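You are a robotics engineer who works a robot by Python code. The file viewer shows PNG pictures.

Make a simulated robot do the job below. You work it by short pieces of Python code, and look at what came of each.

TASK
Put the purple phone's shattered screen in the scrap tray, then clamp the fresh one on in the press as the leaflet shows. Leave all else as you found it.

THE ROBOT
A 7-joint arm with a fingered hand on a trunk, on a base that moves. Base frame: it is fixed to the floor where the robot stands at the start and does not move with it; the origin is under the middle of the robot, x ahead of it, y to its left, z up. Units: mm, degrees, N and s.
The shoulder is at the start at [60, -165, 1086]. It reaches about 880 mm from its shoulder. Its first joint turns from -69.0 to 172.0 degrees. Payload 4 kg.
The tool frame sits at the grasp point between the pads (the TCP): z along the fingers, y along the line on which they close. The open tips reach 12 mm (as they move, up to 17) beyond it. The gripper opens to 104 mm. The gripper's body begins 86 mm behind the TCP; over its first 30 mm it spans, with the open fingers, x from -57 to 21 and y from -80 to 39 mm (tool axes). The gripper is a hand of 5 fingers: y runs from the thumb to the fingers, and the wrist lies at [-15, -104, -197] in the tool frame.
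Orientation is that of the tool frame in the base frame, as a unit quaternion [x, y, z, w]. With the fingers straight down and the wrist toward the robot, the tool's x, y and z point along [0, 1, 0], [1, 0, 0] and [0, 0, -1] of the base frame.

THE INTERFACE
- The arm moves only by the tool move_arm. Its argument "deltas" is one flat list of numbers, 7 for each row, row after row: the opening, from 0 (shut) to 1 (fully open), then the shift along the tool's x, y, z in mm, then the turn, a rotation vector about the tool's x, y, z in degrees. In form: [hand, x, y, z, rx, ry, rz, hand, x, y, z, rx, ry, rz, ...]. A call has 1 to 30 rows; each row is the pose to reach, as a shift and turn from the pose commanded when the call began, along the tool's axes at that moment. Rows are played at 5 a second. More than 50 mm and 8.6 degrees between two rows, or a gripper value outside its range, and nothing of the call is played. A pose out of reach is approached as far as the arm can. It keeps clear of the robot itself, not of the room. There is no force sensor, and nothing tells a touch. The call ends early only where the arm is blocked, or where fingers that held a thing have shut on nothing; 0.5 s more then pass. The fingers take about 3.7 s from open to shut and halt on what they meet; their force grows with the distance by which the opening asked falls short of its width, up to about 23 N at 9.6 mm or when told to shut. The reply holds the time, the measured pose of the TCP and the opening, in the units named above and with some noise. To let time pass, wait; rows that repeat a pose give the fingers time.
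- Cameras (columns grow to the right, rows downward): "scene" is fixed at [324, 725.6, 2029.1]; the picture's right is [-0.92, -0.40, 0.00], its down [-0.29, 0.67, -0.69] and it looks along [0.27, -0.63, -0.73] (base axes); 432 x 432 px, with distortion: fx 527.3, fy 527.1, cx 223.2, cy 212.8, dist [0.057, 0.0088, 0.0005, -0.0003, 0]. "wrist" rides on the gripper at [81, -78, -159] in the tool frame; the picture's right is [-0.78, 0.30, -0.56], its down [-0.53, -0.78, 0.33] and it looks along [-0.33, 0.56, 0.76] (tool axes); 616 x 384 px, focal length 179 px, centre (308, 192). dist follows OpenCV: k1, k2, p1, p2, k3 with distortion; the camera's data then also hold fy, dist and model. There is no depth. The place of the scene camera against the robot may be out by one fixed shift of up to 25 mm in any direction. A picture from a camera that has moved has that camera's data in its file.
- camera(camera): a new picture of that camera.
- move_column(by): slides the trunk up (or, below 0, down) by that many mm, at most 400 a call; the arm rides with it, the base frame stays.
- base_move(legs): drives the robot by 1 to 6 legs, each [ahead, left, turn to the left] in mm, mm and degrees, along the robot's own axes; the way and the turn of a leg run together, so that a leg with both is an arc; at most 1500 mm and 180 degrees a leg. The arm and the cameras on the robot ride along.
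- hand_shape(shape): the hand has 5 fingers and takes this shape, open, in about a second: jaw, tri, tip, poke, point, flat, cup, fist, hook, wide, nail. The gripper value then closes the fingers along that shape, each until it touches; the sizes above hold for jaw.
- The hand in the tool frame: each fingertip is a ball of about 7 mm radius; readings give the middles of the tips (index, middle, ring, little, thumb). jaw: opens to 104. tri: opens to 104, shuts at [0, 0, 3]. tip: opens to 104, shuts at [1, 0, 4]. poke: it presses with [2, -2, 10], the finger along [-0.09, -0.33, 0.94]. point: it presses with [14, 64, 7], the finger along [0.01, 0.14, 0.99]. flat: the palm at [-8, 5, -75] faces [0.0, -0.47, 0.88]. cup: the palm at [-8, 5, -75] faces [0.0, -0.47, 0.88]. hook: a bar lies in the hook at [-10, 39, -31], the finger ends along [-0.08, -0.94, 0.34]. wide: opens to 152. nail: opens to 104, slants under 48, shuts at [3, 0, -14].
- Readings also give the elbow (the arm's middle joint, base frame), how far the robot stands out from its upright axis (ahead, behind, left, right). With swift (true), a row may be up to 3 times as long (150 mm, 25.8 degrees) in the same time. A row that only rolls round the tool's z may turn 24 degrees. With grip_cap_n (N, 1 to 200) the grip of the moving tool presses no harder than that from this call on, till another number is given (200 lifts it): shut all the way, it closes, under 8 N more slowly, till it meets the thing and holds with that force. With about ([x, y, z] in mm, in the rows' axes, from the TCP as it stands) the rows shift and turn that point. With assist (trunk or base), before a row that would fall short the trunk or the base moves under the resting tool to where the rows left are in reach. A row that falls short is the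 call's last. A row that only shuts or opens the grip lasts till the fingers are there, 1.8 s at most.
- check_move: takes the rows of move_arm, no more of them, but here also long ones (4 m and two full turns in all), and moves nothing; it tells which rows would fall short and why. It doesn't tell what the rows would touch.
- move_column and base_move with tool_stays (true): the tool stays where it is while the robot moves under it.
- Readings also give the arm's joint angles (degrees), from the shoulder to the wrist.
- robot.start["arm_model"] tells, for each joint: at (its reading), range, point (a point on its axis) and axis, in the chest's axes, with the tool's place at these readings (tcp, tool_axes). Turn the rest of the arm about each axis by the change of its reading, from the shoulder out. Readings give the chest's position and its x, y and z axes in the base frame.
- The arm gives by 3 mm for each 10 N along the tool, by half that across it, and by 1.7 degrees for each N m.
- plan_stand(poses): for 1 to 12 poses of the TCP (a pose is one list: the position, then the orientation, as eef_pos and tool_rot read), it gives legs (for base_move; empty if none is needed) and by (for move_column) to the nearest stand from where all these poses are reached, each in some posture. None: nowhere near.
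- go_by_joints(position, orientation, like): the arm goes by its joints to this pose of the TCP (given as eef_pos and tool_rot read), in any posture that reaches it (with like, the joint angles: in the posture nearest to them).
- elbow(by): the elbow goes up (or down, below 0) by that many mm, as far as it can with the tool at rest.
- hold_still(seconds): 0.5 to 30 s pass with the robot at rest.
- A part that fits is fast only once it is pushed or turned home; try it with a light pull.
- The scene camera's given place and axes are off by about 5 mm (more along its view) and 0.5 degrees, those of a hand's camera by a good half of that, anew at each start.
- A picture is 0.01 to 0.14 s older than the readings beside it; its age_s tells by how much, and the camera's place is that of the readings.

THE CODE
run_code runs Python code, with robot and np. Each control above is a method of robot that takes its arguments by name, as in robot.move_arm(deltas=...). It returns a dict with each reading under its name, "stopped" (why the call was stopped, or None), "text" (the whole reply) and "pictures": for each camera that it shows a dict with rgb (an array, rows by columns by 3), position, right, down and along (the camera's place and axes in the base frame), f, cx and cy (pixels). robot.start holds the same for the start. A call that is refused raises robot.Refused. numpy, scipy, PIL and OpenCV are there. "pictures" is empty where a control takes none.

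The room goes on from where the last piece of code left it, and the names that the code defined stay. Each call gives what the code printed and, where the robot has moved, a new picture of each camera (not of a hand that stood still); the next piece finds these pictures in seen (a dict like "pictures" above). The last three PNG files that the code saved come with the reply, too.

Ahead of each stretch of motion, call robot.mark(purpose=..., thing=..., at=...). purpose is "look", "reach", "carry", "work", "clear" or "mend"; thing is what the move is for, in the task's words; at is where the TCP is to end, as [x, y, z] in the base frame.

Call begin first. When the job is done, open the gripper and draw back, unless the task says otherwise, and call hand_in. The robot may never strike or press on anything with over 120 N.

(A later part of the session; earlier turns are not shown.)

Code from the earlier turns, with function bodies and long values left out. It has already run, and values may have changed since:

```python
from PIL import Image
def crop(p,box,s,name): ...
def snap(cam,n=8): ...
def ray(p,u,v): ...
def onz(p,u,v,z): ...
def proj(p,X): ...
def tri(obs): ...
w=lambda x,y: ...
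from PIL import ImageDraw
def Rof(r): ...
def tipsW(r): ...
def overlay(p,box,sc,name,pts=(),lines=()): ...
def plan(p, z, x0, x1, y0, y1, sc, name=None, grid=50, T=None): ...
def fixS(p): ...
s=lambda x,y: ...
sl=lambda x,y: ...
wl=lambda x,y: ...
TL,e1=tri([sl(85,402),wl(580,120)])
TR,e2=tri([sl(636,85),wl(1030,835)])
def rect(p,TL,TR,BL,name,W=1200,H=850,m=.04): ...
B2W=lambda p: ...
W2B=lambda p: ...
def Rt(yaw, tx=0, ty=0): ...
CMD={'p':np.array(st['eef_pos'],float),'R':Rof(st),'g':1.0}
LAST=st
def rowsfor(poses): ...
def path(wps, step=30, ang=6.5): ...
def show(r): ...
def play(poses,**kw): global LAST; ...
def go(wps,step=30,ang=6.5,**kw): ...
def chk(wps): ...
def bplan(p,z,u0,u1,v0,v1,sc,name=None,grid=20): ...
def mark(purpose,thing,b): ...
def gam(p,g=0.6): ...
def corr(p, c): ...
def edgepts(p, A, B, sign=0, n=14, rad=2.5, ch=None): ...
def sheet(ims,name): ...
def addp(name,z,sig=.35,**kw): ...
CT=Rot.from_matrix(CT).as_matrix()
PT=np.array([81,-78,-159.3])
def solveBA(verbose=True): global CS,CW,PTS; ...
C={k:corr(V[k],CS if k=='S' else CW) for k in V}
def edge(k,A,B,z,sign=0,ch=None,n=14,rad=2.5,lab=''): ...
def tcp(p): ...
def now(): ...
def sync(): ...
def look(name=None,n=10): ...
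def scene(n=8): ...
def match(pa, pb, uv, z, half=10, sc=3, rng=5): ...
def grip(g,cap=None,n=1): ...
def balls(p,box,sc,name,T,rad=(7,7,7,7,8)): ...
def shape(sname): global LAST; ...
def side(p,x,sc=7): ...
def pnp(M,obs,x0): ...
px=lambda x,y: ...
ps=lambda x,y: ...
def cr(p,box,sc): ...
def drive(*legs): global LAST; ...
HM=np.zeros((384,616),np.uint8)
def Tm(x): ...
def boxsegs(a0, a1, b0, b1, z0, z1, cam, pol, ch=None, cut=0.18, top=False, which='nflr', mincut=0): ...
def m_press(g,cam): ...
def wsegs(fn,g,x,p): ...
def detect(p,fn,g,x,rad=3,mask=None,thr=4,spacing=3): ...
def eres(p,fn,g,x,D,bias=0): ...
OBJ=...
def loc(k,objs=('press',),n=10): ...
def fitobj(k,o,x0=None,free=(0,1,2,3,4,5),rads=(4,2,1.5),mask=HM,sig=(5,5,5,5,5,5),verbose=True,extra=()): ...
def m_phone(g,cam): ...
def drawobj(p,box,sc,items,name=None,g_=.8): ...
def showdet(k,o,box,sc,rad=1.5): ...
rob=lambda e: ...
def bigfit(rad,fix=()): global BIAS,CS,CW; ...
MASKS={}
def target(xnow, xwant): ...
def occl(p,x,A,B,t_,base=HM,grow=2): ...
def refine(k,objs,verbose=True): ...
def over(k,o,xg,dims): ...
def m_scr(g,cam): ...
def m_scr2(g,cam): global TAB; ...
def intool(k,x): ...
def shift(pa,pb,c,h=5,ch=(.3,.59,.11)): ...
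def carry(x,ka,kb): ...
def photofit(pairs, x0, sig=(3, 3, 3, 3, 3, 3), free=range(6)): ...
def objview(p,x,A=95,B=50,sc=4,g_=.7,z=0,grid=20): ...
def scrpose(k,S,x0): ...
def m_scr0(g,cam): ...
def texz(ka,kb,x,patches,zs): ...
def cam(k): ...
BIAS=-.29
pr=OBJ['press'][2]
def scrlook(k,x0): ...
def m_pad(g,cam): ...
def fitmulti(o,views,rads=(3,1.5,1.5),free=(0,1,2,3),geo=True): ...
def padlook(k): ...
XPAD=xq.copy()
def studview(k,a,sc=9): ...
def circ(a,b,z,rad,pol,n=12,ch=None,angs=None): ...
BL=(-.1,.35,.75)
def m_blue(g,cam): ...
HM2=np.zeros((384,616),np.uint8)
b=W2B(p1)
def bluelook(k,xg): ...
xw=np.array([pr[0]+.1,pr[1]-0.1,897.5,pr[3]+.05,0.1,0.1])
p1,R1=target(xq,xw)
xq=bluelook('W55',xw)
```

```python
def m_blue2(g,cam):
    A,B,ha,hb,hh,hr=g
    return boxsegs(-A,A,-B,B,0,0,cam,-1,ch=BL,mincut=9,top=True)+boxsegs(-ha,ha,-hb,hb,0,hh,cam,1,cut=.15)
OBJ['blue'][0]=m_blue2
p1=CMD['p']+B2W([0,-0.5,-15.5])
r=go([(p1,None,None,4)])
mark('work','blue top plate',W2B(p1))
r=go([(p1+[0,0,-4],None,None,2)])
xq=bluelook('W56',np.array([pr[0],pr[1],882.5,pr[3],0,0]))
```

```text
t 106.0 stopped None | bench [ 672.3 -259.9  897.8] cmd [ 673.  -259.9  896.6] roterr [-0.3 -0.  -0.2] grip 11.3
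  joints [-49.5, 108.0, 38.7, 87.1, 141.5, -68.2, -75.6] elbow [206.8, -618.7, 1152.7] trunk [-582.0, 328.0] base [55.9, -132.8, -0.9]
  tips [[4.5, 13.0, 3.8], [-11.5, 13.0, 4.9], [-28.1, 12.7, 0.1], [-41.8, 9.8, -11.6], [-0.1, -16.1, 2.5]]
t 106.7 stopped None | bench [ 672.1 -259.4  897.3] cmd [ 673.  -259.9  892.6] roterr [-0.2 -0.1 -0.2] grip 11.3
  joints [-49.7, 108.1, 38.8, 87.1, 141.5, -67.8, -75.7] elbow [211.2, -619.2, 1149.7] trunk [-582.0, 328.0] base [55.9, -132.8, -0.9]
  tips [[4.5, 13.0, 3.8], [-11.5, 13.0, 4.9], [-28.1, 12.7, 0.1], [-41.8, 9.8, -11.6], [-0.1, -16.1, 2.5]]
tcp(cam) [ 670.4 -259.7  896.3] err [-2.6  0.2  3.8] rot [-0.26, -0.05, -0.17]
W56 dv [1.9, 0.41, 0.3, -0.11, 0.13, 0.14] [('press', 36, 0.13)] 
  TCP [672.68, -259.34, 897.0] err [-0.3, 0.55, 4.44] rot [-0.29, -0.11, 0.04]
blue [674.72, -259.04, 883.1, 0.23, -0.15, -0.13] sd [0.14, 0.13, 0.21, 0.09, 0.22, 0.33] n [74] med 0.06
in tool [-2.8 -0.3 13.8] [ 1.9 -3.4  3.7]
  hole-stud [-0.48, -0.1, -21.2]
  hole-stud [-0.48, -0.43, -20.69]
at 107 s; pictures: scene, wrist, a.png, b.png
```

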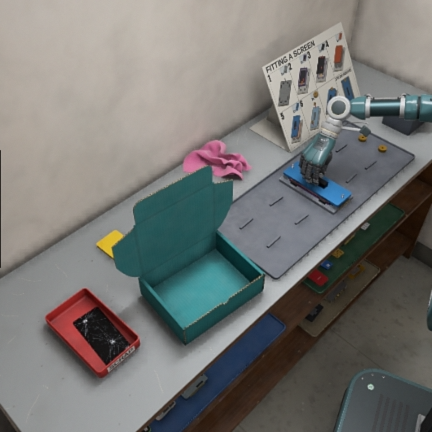

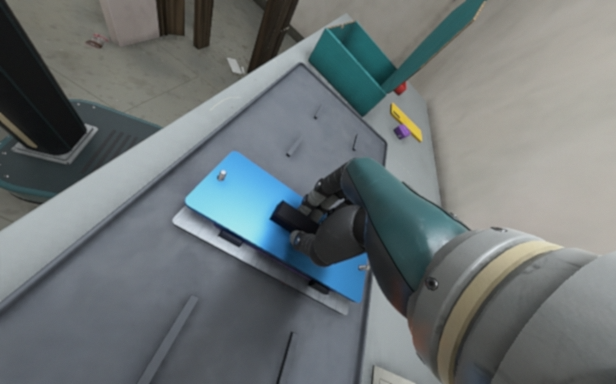

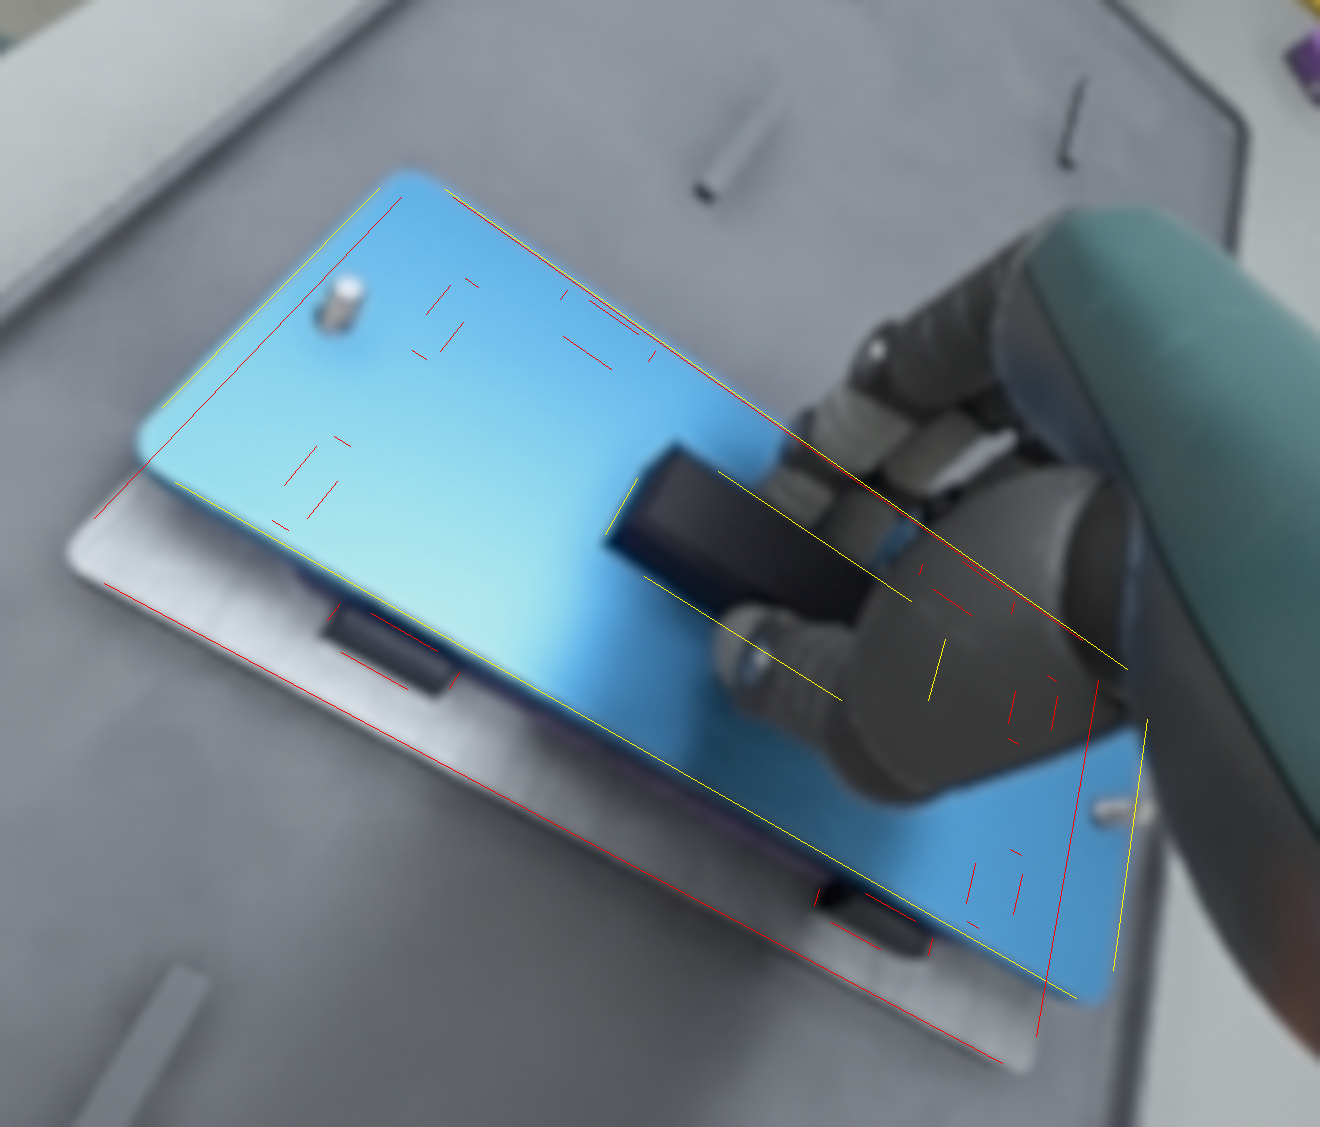

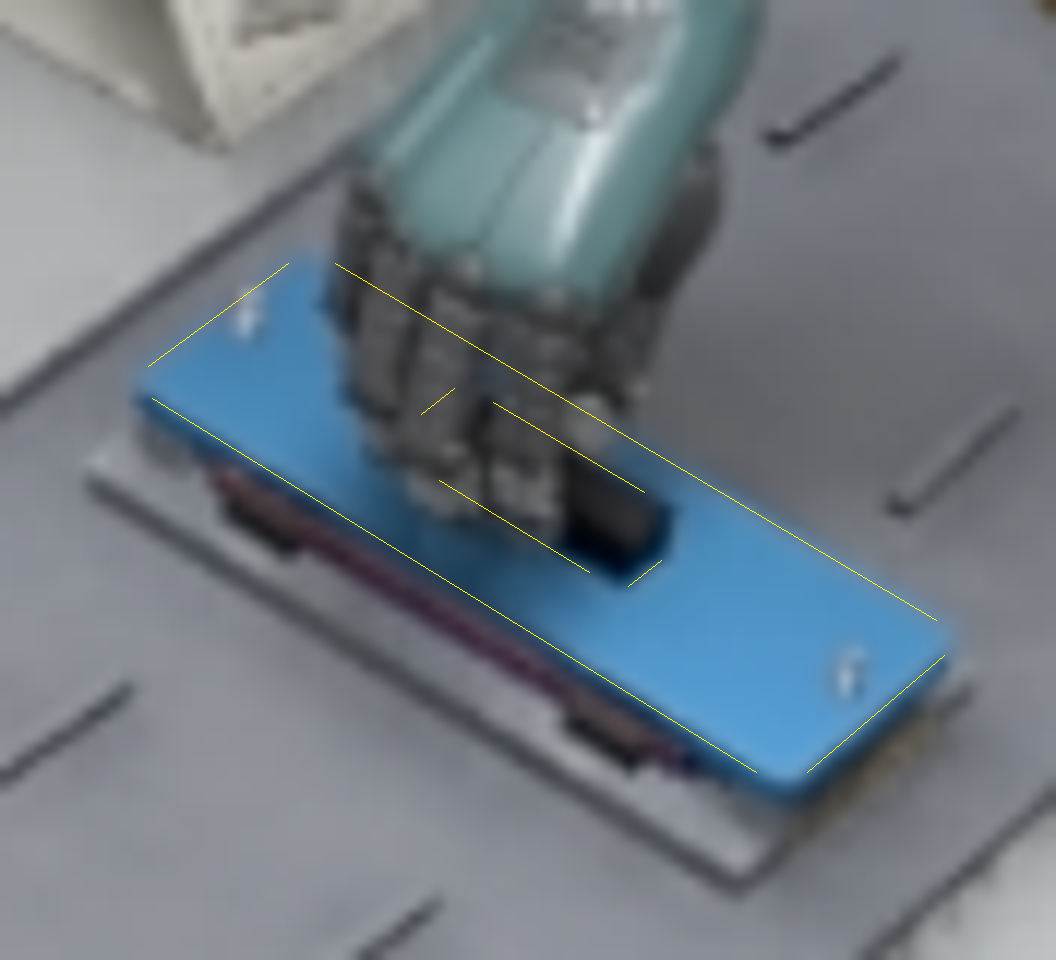

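```python
import inspect
print(CMD, W2B(CMD['p']))
print(LAST['text'])
```

```text
{'p': array([ 531.8, -487.5,  892.6]), 'R': array([[-1. ,  0.3, -0. ],
       [ 0.3,  1. ,  0. ],
       [ 0.1,  0. , -1. ]]), 'g': 0.0} [ 673.  -259.9  892.6]
time: 106.7
eef_pos: [531.1, -486.7, 897.3]
tool_rot: [0.15, 0.988, 0.02, -0.026]
grip_width: 11.3
shape: jaw
fingertips: [[4.5, 13.0, 3.8], [-11.5, 13.0, 4.9], [-28.1, 12.7, 0.1], [-41.8, 9.8, -11.6], [-0.1, -16.1, 2.5]]
joint angles: [-49.7, 108.1, 38.8, 87.1, 141.5, -67.8, -75.7]
elbow: [211.2, -619.2, 1149.7]
joints allow a turn about the tool's z of: [230.0, -110.0]
trunk travel left (down, up): [-582.0, 328.0]
robot x, y, heading: [55.9, -132.8, -0.9]
stands out: [552.0, 240.0, 240.0, 554.0]
chest position: [56.2, -137.4, 1088.0]
chest axes: [[0.9999, -0.0136, -0.0014], [0.0136, 0.9999, 0.004], [0.0013, -0.004, 1.0]]
at 107 s; pictures: none, as the robot has not moved
```

```python
S9=scene(12)
crop(S9,(0,0,432,432),2.5,'a.png')
for k in ['W49','W50','W51','W52','W53']:
    if k in C:
        print(k,W2B(tcp(C[k])[0]),[proj(C[k],B2W([u,v,858])).round(0).tolist() for u,v in [(630,-563),(710,-564)]])
crop(C['W50'],(0,0,616,384),2,'b.png')
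crop(C['W51'],(0,0,616,384),2,'c.png')
print([proj(S9,B2W([u,v,858])).round(0).tolist() for u,v in [(630,-563),(710,-564)]])
print(list(C.keys()))
```

```text
W49 [ 677.8 -259.4  880.3] [[[-792.0, 2025.0]], [[-28.0, 1335.0]]]
W50 [ 676.9 -478.4  881.2] [[[216.0, 297.0]], [[296.0, 325.0]]]
W51 [ 676.5 -478.9  882.2] [[[217.0, 296.0]], [[296.0, 324.0]]]
W52 [ 675.5 -478.8  897.2] [[[216.0, 295.0]], [[290.0, 321.0]]]
W53 [ 675.8 -259.   922.8] [[[-372.0, 1152.0]], [[-13.0, 1018.0]]]
[[[382.0, 151.0]], [[362.0, 140.0]]]
['W0', 'W1', 'S', 'W2', 'W3', 'W4', 'W5', 'W6', 'W7', 'W8', 'W9', 'W10', 'W11', 'W12', 'W13', 'W14', 'W15', 'W16', 'W17', 'W18', 'W19', 'W20', 'W21', 'W22', 'W23', 'W24', 'W25', 'W26', 'W27', 'W28', 'W29', 'W30', 'W31', 'W32', 'W33', 'W34', 'W35', 'W36', 'W37', 'W38', 'W39', 'W40', 'S0', 'W41', 'W42', 'W43', 'W44', 'W45', 'W46', 'W47', 'W48', 'W49', 'W50', 'W51', 'W52', 'W53', 'W54', 'W55', 'W56']
at 107 s; pictures: a.png, b.png, c.png
```

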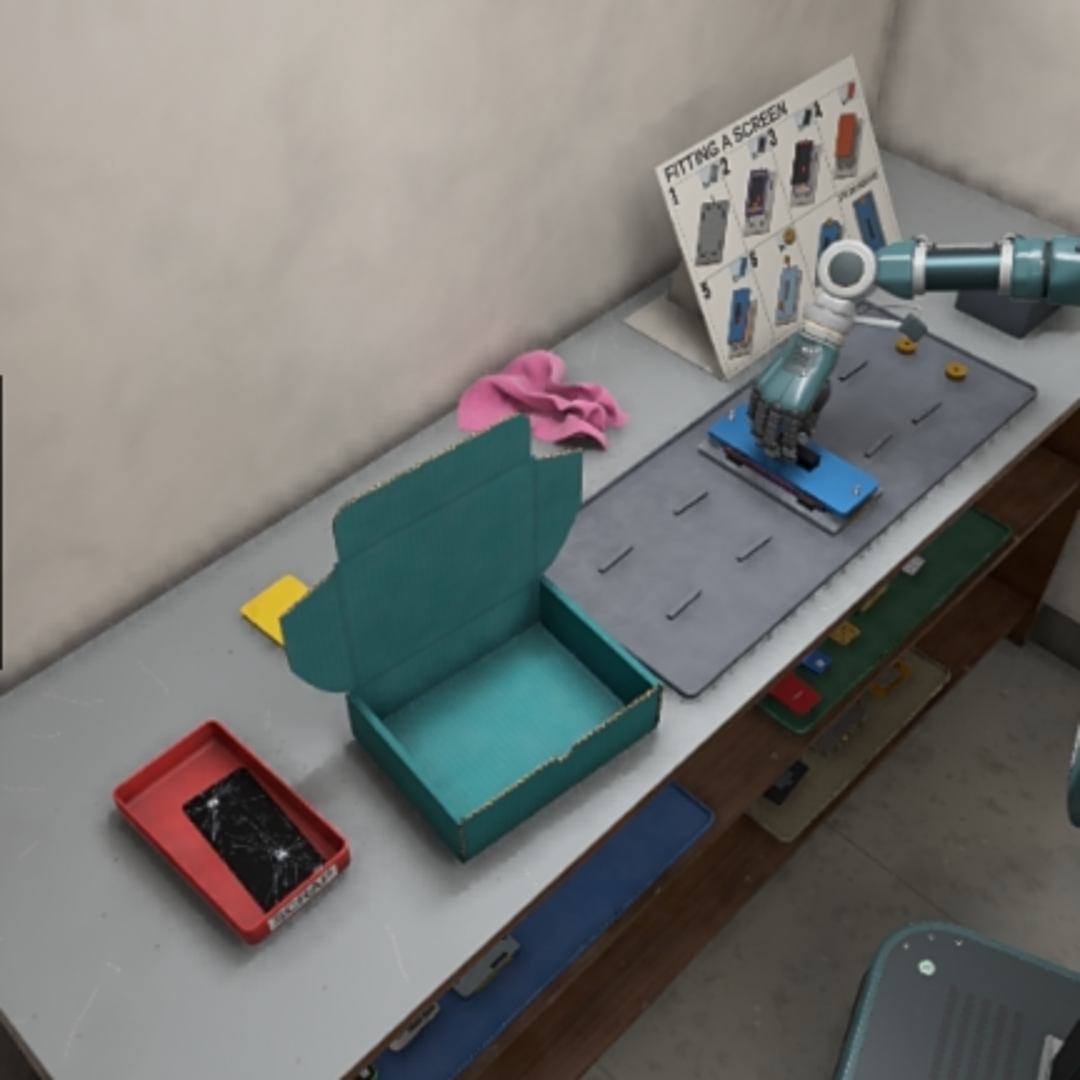

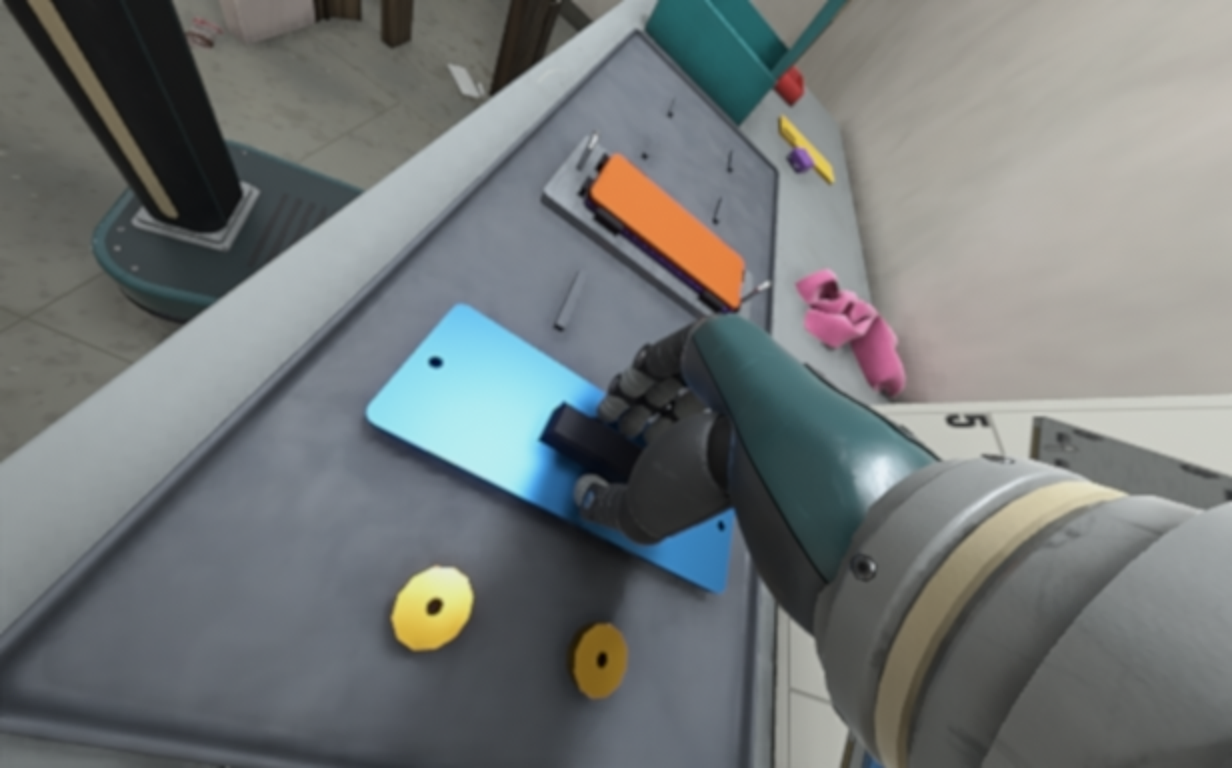

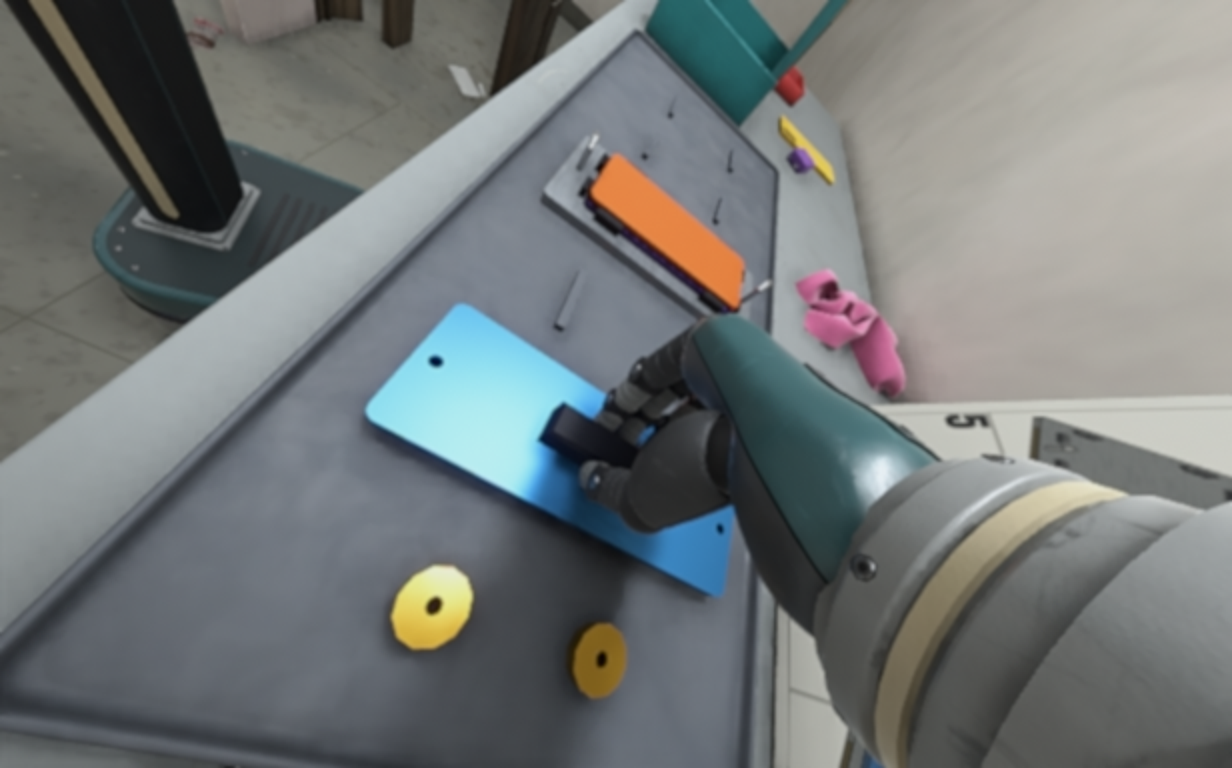

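```python
rect(C['S'],TL,TR,BL,'a.png')
print(W2B(TL),W2B(TR),W2B(BL))
cen=TL+.6*(TR-TL)+.75*(BL-TL)
for k in C:
    if k.startswith('W'):
        p=C[k]; uv=proj(p,cen)[0]; z=(cen-p['position'])@p['along']
        if z>0 and 0<uv[0]<616 and 0<uv[1]<384: print(k,uv.round(0),round(z), HM[int(uv[1]),int(uv[0])])
crop(C['S'],(335,115,405,170),14,'b.png')
```

```text
[ 993.1 -340.7 1114.7] [ 993.2 -756.9 1114.3] [-0.2  0.3  0.8]
W0 [170. 310.] 636 0
W2 [ 28. 267.] 443 0
W3 [ 30. 267.] 445 0
W4 [ 31. 267.] 450 0
W8 [ 28. 273.] 432 0
W9 [ 37. 286.] 421 0
W10 [ 57. 289.] 453 0
W11 [ 59. 289.] 466 0
W12 [ 46. 345.] 417 0
W13 [ 46. 345.] 417 0
W14 [ 47. 345.] 423 0
W15 [ 49. 344.] 426 0
W16 [ 48. 343.] 430 0
W21 [ 12. 288.] 459 0
W26 [ 76. 222.] 519 0
W27 [ 64. 222.] 498 0
W28 [ 63. 222.] 493 0
W29 [ 61. 222.] 490 0
W30 [ 64. 222.] 493 0
W40 [ 41. 216.] 468 0
W41 [ 13. 209.] 429 0
W42 [  9. 208.] 423 0
W43 [  9. 208.] 421 0
W44 [105. 185.] 557 0
W45 [106. 185.] 557 0
W46 [107. 186.] 565 0
W47 [ 62. 223.] 496 0
W48 [ 64. 220.] 498 0
W49 [ 64. 220.] 498 0
W50 [124. 171.] 606 0
W51 [125. 170.] 609 0
W52 [127. 172.] 621 0
W53 [ 77. 224.] 539 0
W54 [ 71. 224.] 527 0
W55 [ 70. 224.] 521 0
W56 [ 66. 222.] 507 0
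at 107 s; pictures: a.png, b.png
```

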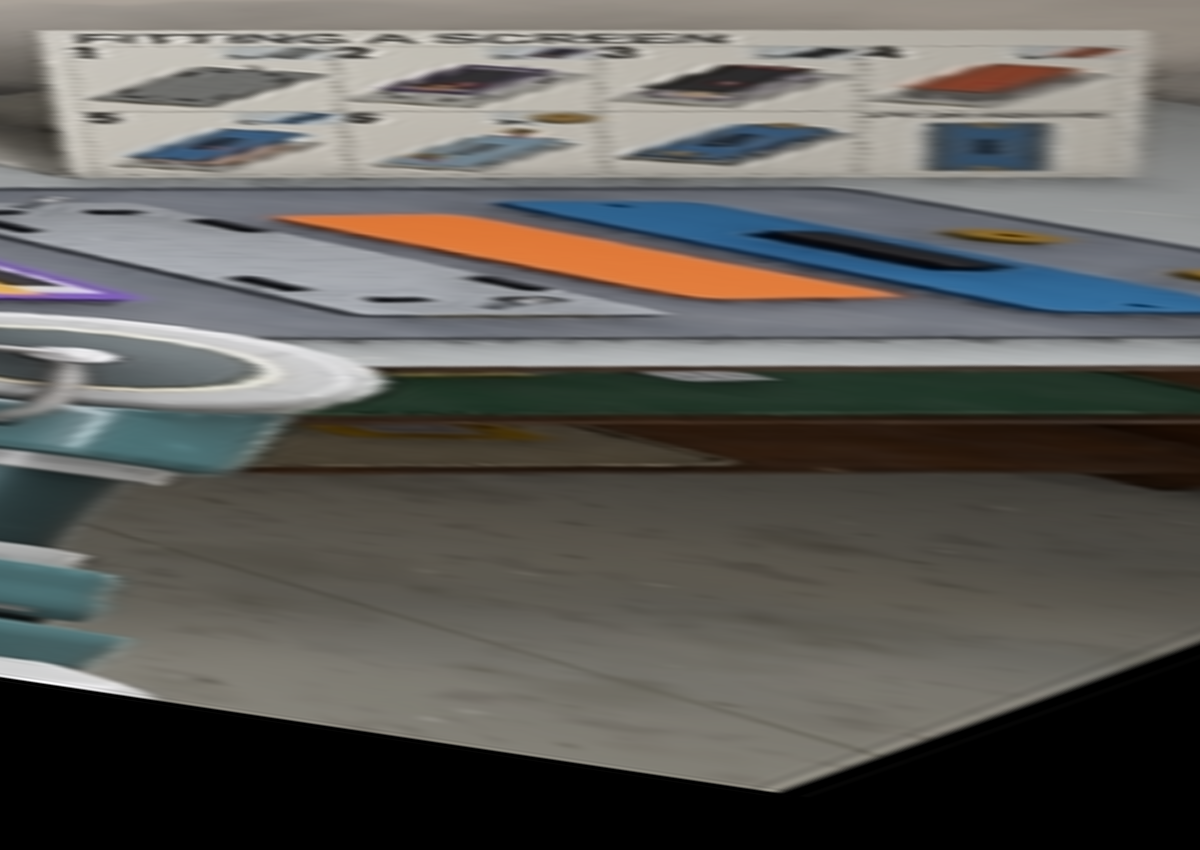

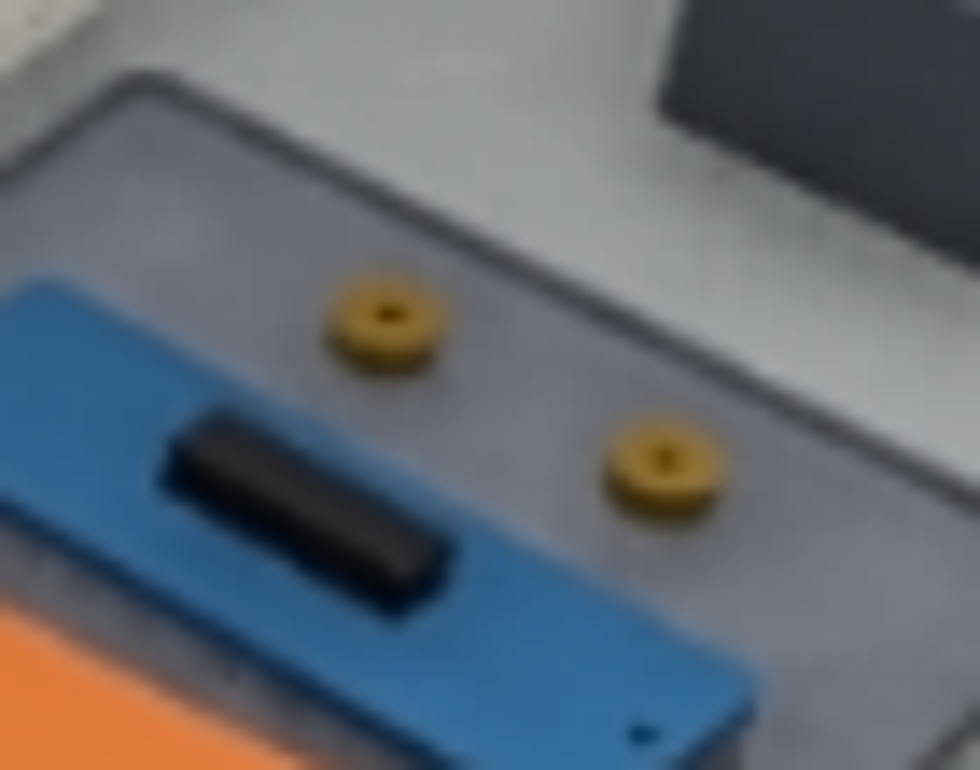

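```python
BL=onz(C['S'],290.5,151.0,851); print(W2B(BL))
rect(C['S'],TL,TR,BL,'a.png')
cen=TL+.6*(TR-TL)+.75*(BL-TL)
for k in C:
    if k.startswith('W'):
        p=C[k]; uv=proj(p,cen)[0]; z=(cen-p['position'])@p['along']
        if z>0 and 0<uv[0]<616 and 0<uv[1]<384: print(k,uv.round(0),round(z), HM[int(uv[1]),int(uv[0])])
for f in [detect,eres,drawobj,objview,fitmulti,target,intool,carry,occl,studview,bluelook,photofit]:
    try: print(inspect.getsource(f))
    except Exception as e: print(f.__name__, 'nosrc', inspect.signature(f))
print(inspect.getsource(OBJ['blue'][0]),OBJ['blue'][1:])
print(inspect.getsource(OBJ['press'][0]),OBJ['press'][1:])
sheet([cr(C['W50'],(185,270,250,335),9),cr(C['W50'],(268,298,333,363),9)],'b.png')
```

```text
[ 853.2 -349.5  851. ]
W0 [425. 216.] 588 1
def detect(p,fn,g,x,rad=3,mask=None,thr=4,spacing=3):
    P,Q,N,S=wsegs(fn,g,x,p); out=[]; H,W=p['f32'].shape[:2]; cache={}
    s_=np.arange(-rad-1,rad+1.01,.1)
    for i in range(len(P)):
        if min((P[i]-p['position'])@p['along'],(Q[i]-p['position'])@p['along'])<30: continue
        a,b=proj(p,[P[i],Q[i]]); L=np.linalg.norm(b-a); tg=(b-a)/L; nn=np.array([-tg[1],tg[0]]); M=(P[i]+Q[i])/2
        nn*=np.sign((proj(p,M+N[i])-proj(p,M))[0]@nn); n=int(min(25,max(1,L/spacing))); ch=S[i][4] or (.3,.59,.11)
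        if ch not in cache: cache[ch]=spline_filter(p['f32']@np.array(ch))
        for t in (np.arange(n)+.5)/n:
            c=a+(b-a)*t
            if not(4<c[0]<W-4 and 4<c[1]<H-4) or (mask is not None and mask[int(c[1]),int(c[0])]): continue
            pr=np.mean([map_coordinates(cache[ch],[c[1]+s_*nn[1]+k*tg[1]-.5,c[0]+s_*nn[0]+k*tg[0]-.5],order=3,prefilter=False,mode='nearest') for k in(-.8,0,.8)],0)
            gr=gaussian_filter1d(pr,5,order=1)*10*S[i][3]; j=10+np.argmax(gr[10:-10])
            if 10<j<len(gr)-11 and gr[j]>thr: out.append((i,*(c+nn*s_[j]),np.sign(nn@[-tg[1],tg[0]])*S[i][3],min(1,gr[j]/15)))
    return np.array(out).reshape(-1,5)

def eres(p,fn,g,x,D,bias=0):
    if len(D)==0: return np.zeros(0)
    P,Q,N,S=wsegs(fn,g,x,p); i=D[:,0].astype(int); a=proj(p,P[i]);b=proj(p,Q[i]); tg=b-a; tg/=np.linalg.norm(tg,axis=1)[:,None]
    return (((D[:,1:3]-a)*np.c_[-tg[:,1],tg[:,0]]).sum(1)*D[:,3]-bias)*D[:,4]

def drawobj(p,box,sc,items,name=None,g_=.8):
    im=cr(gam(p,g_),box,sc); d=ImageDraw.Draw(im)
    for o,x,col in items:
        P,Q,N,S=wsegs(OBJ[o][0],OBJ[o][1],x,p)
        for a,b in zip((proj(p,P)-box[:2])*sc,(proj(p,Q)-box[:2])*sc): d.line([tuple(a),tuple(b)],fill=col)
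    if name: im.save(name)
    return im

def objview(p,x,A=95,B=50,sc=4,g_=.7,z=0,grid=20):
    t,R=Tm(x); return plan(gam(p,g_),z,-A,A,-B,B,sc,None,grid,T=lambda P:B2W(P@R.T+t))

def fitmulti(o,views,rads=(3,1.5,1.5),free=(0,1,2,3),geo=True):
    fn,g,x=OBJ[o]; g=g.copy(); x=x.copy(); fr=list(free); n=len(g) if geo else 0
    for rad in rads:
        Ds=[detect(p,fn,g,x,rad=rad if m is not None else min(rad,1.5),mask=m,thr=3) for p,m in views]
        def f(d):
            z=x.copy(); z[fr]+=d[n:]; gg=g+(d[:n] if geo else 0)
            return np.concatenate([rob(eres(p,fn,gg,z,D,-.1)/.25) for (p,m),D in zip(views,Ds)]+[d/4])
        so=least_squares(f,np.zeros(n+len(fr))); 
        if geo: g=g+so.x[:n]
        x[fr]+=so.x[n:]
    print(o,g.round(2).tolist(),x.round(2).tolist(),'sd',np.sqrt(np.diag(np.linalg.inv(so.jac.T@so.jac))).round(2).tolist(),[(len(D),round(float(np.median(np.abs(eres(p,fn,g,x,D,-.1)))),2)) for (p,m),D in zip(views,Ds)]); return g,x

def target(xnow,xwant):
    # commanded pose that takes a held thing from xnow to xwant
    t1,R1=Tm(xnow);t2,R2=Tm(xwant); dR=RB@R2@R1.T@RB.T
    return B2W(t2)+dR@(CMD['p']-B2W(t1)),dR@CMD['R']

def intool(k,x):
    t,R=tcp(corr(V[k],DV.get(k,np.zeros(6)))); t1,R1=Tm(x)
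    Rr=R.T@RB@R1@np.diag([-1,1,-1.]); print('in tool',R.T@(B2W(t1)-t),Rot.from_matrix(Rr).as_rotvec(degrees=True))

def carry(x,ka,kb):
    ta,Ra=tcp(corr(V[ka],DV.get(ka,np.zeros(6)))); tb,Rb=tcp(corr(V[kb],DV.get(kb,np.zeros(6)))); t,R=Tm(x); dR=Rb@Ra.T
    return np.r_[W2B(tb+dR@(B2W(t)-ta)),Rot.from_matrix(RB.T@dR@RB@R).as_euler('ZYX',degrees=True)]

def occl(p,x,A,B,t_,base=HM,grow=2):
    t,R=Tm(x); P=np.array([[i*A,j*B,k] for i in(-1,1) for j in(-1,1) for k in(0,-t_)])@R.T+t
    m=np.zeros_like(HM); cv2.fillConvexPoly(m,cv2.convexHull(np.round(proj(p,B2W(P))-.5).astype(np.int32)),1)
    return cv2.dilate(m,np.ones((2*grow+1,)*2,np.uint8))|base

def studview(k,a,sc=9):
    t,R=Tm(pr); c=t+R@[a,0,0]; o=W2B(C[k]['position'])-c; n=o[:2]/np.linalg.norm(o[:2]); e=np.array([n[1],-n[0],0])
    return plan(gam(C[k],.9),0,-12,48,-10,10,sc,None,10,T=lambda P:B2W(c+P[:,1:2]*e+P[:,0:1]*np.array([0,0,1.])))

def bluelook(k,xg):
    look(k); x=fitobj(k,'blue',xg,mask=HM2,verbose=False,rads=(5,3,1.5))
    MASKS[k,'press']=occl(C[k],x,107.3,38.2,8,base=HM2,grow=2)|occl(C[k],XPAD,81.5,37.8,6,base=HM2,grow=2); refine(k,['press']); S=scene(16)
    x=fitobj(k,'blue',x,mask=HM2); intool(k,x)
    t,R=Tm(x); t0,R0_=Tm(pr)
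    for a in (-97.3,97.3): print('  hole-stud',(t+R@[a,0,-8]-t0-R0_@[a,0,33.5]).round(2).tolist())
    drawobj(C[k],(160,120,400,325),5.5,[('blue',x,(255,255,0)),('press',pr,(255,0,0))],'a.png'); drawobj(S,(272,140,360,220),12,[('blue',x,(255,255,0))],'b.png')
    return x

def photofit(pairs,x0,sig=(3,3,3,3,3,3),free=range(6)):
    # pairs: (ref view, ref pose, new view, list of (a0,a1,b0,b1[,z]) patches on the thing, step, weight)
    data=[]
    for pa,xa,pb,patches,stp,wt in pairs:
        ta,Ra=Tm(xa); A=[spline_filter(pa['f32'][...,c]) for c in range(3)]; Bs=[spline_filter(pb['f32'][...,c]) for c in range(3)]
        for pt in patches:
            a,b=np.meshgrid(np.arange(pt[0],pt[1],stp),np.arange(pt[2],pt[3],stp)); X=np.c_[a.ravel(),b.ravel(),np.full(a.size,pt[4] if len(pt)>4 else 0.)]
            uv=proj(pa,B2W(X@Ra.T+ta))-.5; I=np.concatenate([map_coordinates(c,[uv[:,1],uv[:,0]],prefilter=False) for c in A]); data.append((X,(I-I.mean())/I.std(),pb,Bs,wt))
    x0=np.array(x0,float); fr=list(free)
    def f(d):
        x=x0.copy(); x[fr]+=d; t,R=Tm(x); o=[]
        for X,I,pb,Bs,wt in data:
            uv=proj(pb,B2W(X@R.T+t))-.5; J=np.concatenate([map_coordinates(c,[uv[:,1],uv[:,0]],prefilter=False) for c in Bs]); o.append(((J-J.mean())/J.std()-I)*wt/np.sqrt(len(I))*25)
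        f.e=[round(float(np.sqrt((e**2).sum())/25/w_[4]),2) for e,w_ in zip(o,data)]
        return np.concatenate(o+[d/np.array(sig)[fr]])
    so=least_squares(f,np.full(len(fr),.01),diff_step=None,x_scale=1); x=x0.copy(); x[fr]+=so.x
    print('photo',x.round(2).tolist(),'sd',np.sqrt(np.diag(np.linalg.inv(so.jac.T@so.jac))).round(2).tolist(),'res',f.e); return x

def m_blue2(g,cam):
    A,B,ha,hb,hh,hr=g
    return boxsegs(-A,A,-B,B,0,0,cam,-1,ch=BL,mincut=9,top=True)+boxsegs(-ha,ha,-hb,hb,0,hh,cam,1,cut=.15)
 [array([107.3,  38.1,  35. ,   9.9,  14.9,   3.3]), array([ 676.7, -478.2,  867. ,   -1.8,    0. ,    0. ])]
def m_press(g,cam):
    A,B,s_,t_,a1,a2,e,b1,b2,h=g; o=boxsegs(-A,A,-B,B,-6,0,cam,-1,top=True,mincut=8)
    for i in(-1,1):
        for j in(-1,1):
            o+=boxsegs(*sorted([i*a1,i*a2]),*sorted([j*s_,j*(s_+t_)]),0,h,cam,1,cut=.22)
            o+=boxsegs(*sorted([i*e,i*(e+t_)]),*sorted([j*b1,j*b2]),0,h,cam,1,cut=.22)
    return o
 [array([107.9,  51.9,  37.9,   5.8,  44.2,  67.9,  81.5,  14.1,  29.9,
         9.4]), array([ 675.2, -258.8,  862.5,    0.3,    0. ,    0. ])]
at 107 s; pictures: a.png, b.png
```

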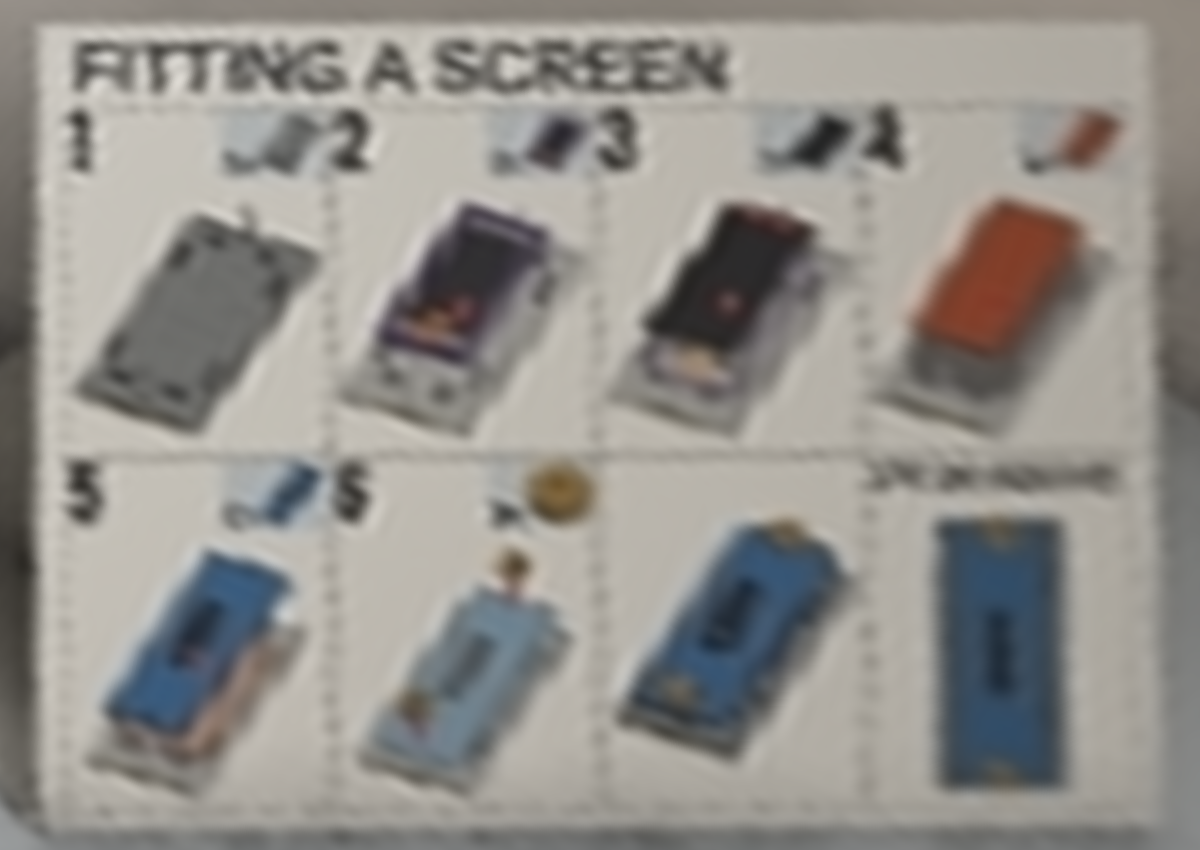

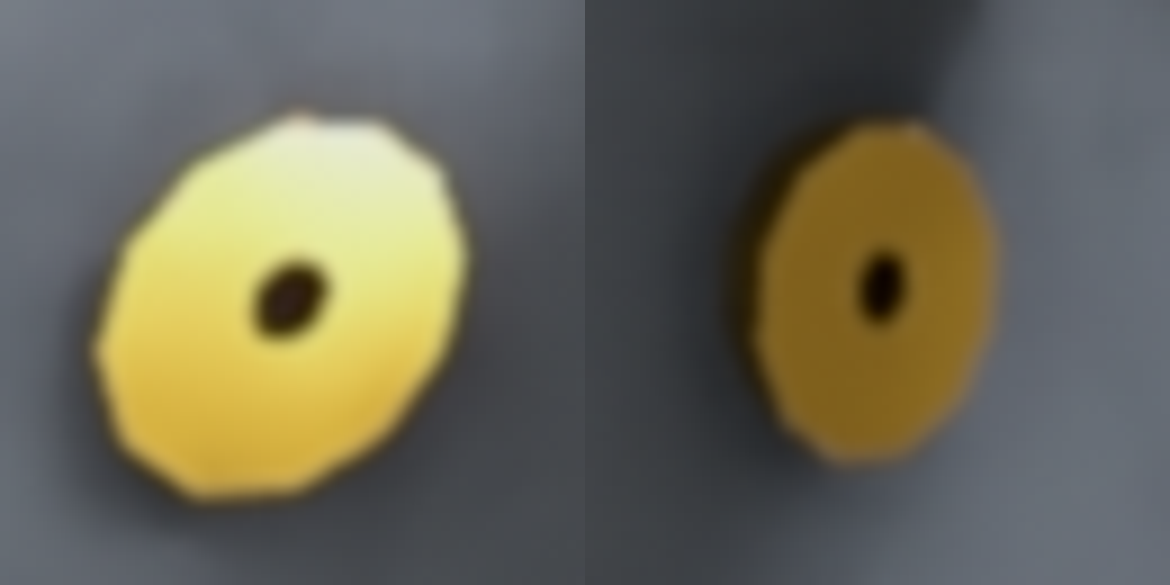

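```python
LBL=BL.copy(); BL=(-.1,.3,.8)
print(BIAS)
for k in C:
    p=C[k]; 
    for u,v in [(630,-563),(710,-564)]:
        X=B2W([u,v,862]); uv=proj(p,X)[0]; z=(X-p['position'])@p['along']
        if k[0]=='W' and z>0 and 0<uv[0]<616 and 0<uv[1]<384: print(k,u,uv.round(0),round(z),HM[int(uv[1]),int(uv[0])])
for z in (860,862,864):
    print(z,W2B(onz(C['W50'],185+290/9,270+301/9,z)),W2B(onz(C['W50'],268+(883-585)/9,298+287/9,z)), W2B(onz(C['S'],335+665/14,115+459/14,z)),W2B(onz(C['S'],335+390/14,115+314/14,z)))
sheet([bplan(C['W50'],862,605,655,-590,-540,10,None,10),bplan(C['W50'],862,685,735,-590,-540,10,None,10)],'a.png')
```

```text
-0.35524840881787106
W0 630 [381. 271.] 461 1
W0 710 [390. 249.] 512 1
W50 630 [217. 297.] 145 0
W50 710 [298. 326.] 169 0
W51 630 [217. 296.] 146 0
W51 710 [298. 325.] 170 0
W52 630 [216. 295.] 159 0
W52 710 [291. 322.] 182 0
860 [ 632.7 -566.8  860. ] [ 715.7 -566.4  860. ] [ 636.2 -573.5  860. ] [ 715.8 -573.7  860. ]
862 [ 632.4 -566.7  862. ] [ 714.4 -566.3  862. ] [ 635.1 -571.1  862. ] [ 714.6 -571.3  862. ]
864 [ 632.1 -566.6  864. ] [ 713.2 -566.1  864. ] [ 634.1 -568.8  864. ] [ 713.4 -569.   864. ]
at 107 s; pictures: a.png
```

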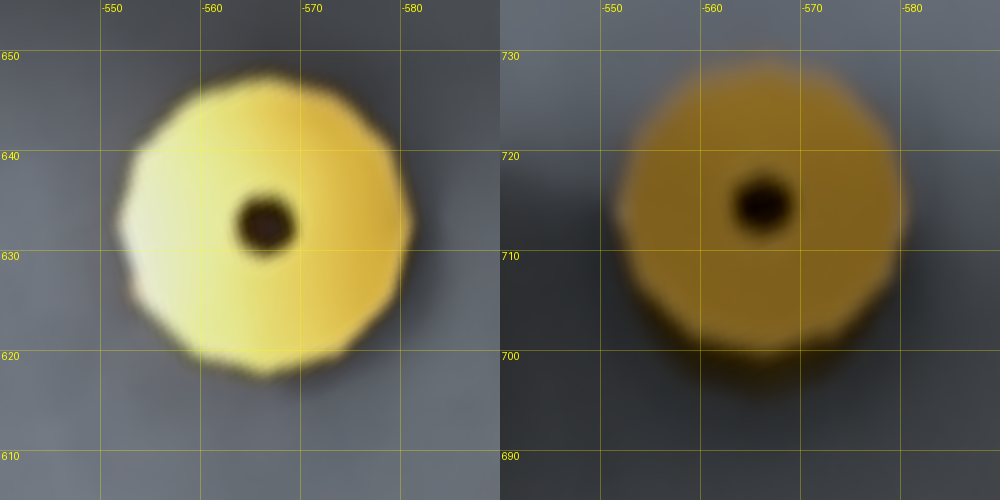

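```python
def vcam(b,R):
    p=dict(C['W56']); p['position']=B2W(b)+R@PT; M=R@CT; p['right'],p['down'],p['along']=M[:,0],M[:,1],M[:,2]; return p
def LP(a,b): return TL+a*(TR-TL)+b*(LBL-TL)
pts=[LP(.3,.55),LP(.5,.55),LP(.5,.97),LP(.3,.97)]
im=Image.fromarray(C['W50']['rgb']).resize((1232,768)); d=ImageDraw.Draw(im)
for b,yw,col in [([632,-566,905],75,'red'),([632,-566,905],45,'yellow'),([632,-566,905],15,'lime'),([715,-566,905],45,'cyan'),([715,-566,905],75,'magenta')]:
    uv=proj(vcam(b,Rt(yw,-1,2)),pts)*2; d.polygon([tuple(x) for x in uv],outline=col)
im.save('a.png')
print(robot.start['arm_model'])
chk([(B2W([673,-260,925]),Rt(94,-1,2),.4),(B2W([632,-566,905]),Rt(45,-1,2),.5),(B2W([632,-566,866]),Rt(45,-1,2),.5),(B2W([578,-259,925]),Rt(120,-1,2),.5),(B2W([578,-259,905]),Rt(120,-1,2),.5),(B2W([578,-259,905]),Rt(0,-1,2),.5),(B2W([578,-259,905]),Rt(-120,-1,2),.5)])
```

```text
{'at': [-18.68, 62.45, 71.75, 127.2, 85.21, -109.28, 11.25], 'range': [[-66.0, 170.0], [-23.0, 147.0], [-147.0, 147.0], [2.0, 144.0], [-164.0, 164.0], [-115.0, 115.0], [-172.0, 172.0]], 'point': [[59.5, -90.7, 0.3], [59.5, -160.7, 0.6], [44.4, -251.3, -43.8], [20.5, -471.4, -133.3], [80.3, -471.5, -47.8], [197.9, -430.3, 130.6], [231.0, -430.5, 86.7]], 'axis': [[0.0, -1.0, 0.004], [-0.9475, 0.0013, 0.3197], [-0.1479, -0.8883, -0.4348], [-0.811, -0.1426, 0.5674], [0.5403, 0.1894, 0.8199], [0.1559, -0.98, 0.1237], [0.6022, -0.0049, -0.7983]], 'slides': [False, False, False, False, False, False, False], 'tcp': [302.4, -416.5, -66.6], 'tool_axes': [[-0.0002, 1.0, -0.0063], [1.0, 0.0002, 0.0004], [0.0004, -0.0063, -1.0]]}
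would fall short: row 21, 22 (row 21: joint 6, 7 at its end (1 is at the shoulder); short by 1.0 mm and 18.0 degrees; another posture of the arm reaches the last pose; with assist the robot looks for a place from which the rows are in reach)
fingertips at the last pose, as now bent (base frame): [[436.0, -464.0, 902.0], [426.0, -451.0, 901.0], [416.0, -437.0, 904.0], [410.0, -424.0, 916.0], [456.0, -442.0, 902.0]]
at 107 s; pictures: scene, wrist, a.png
```

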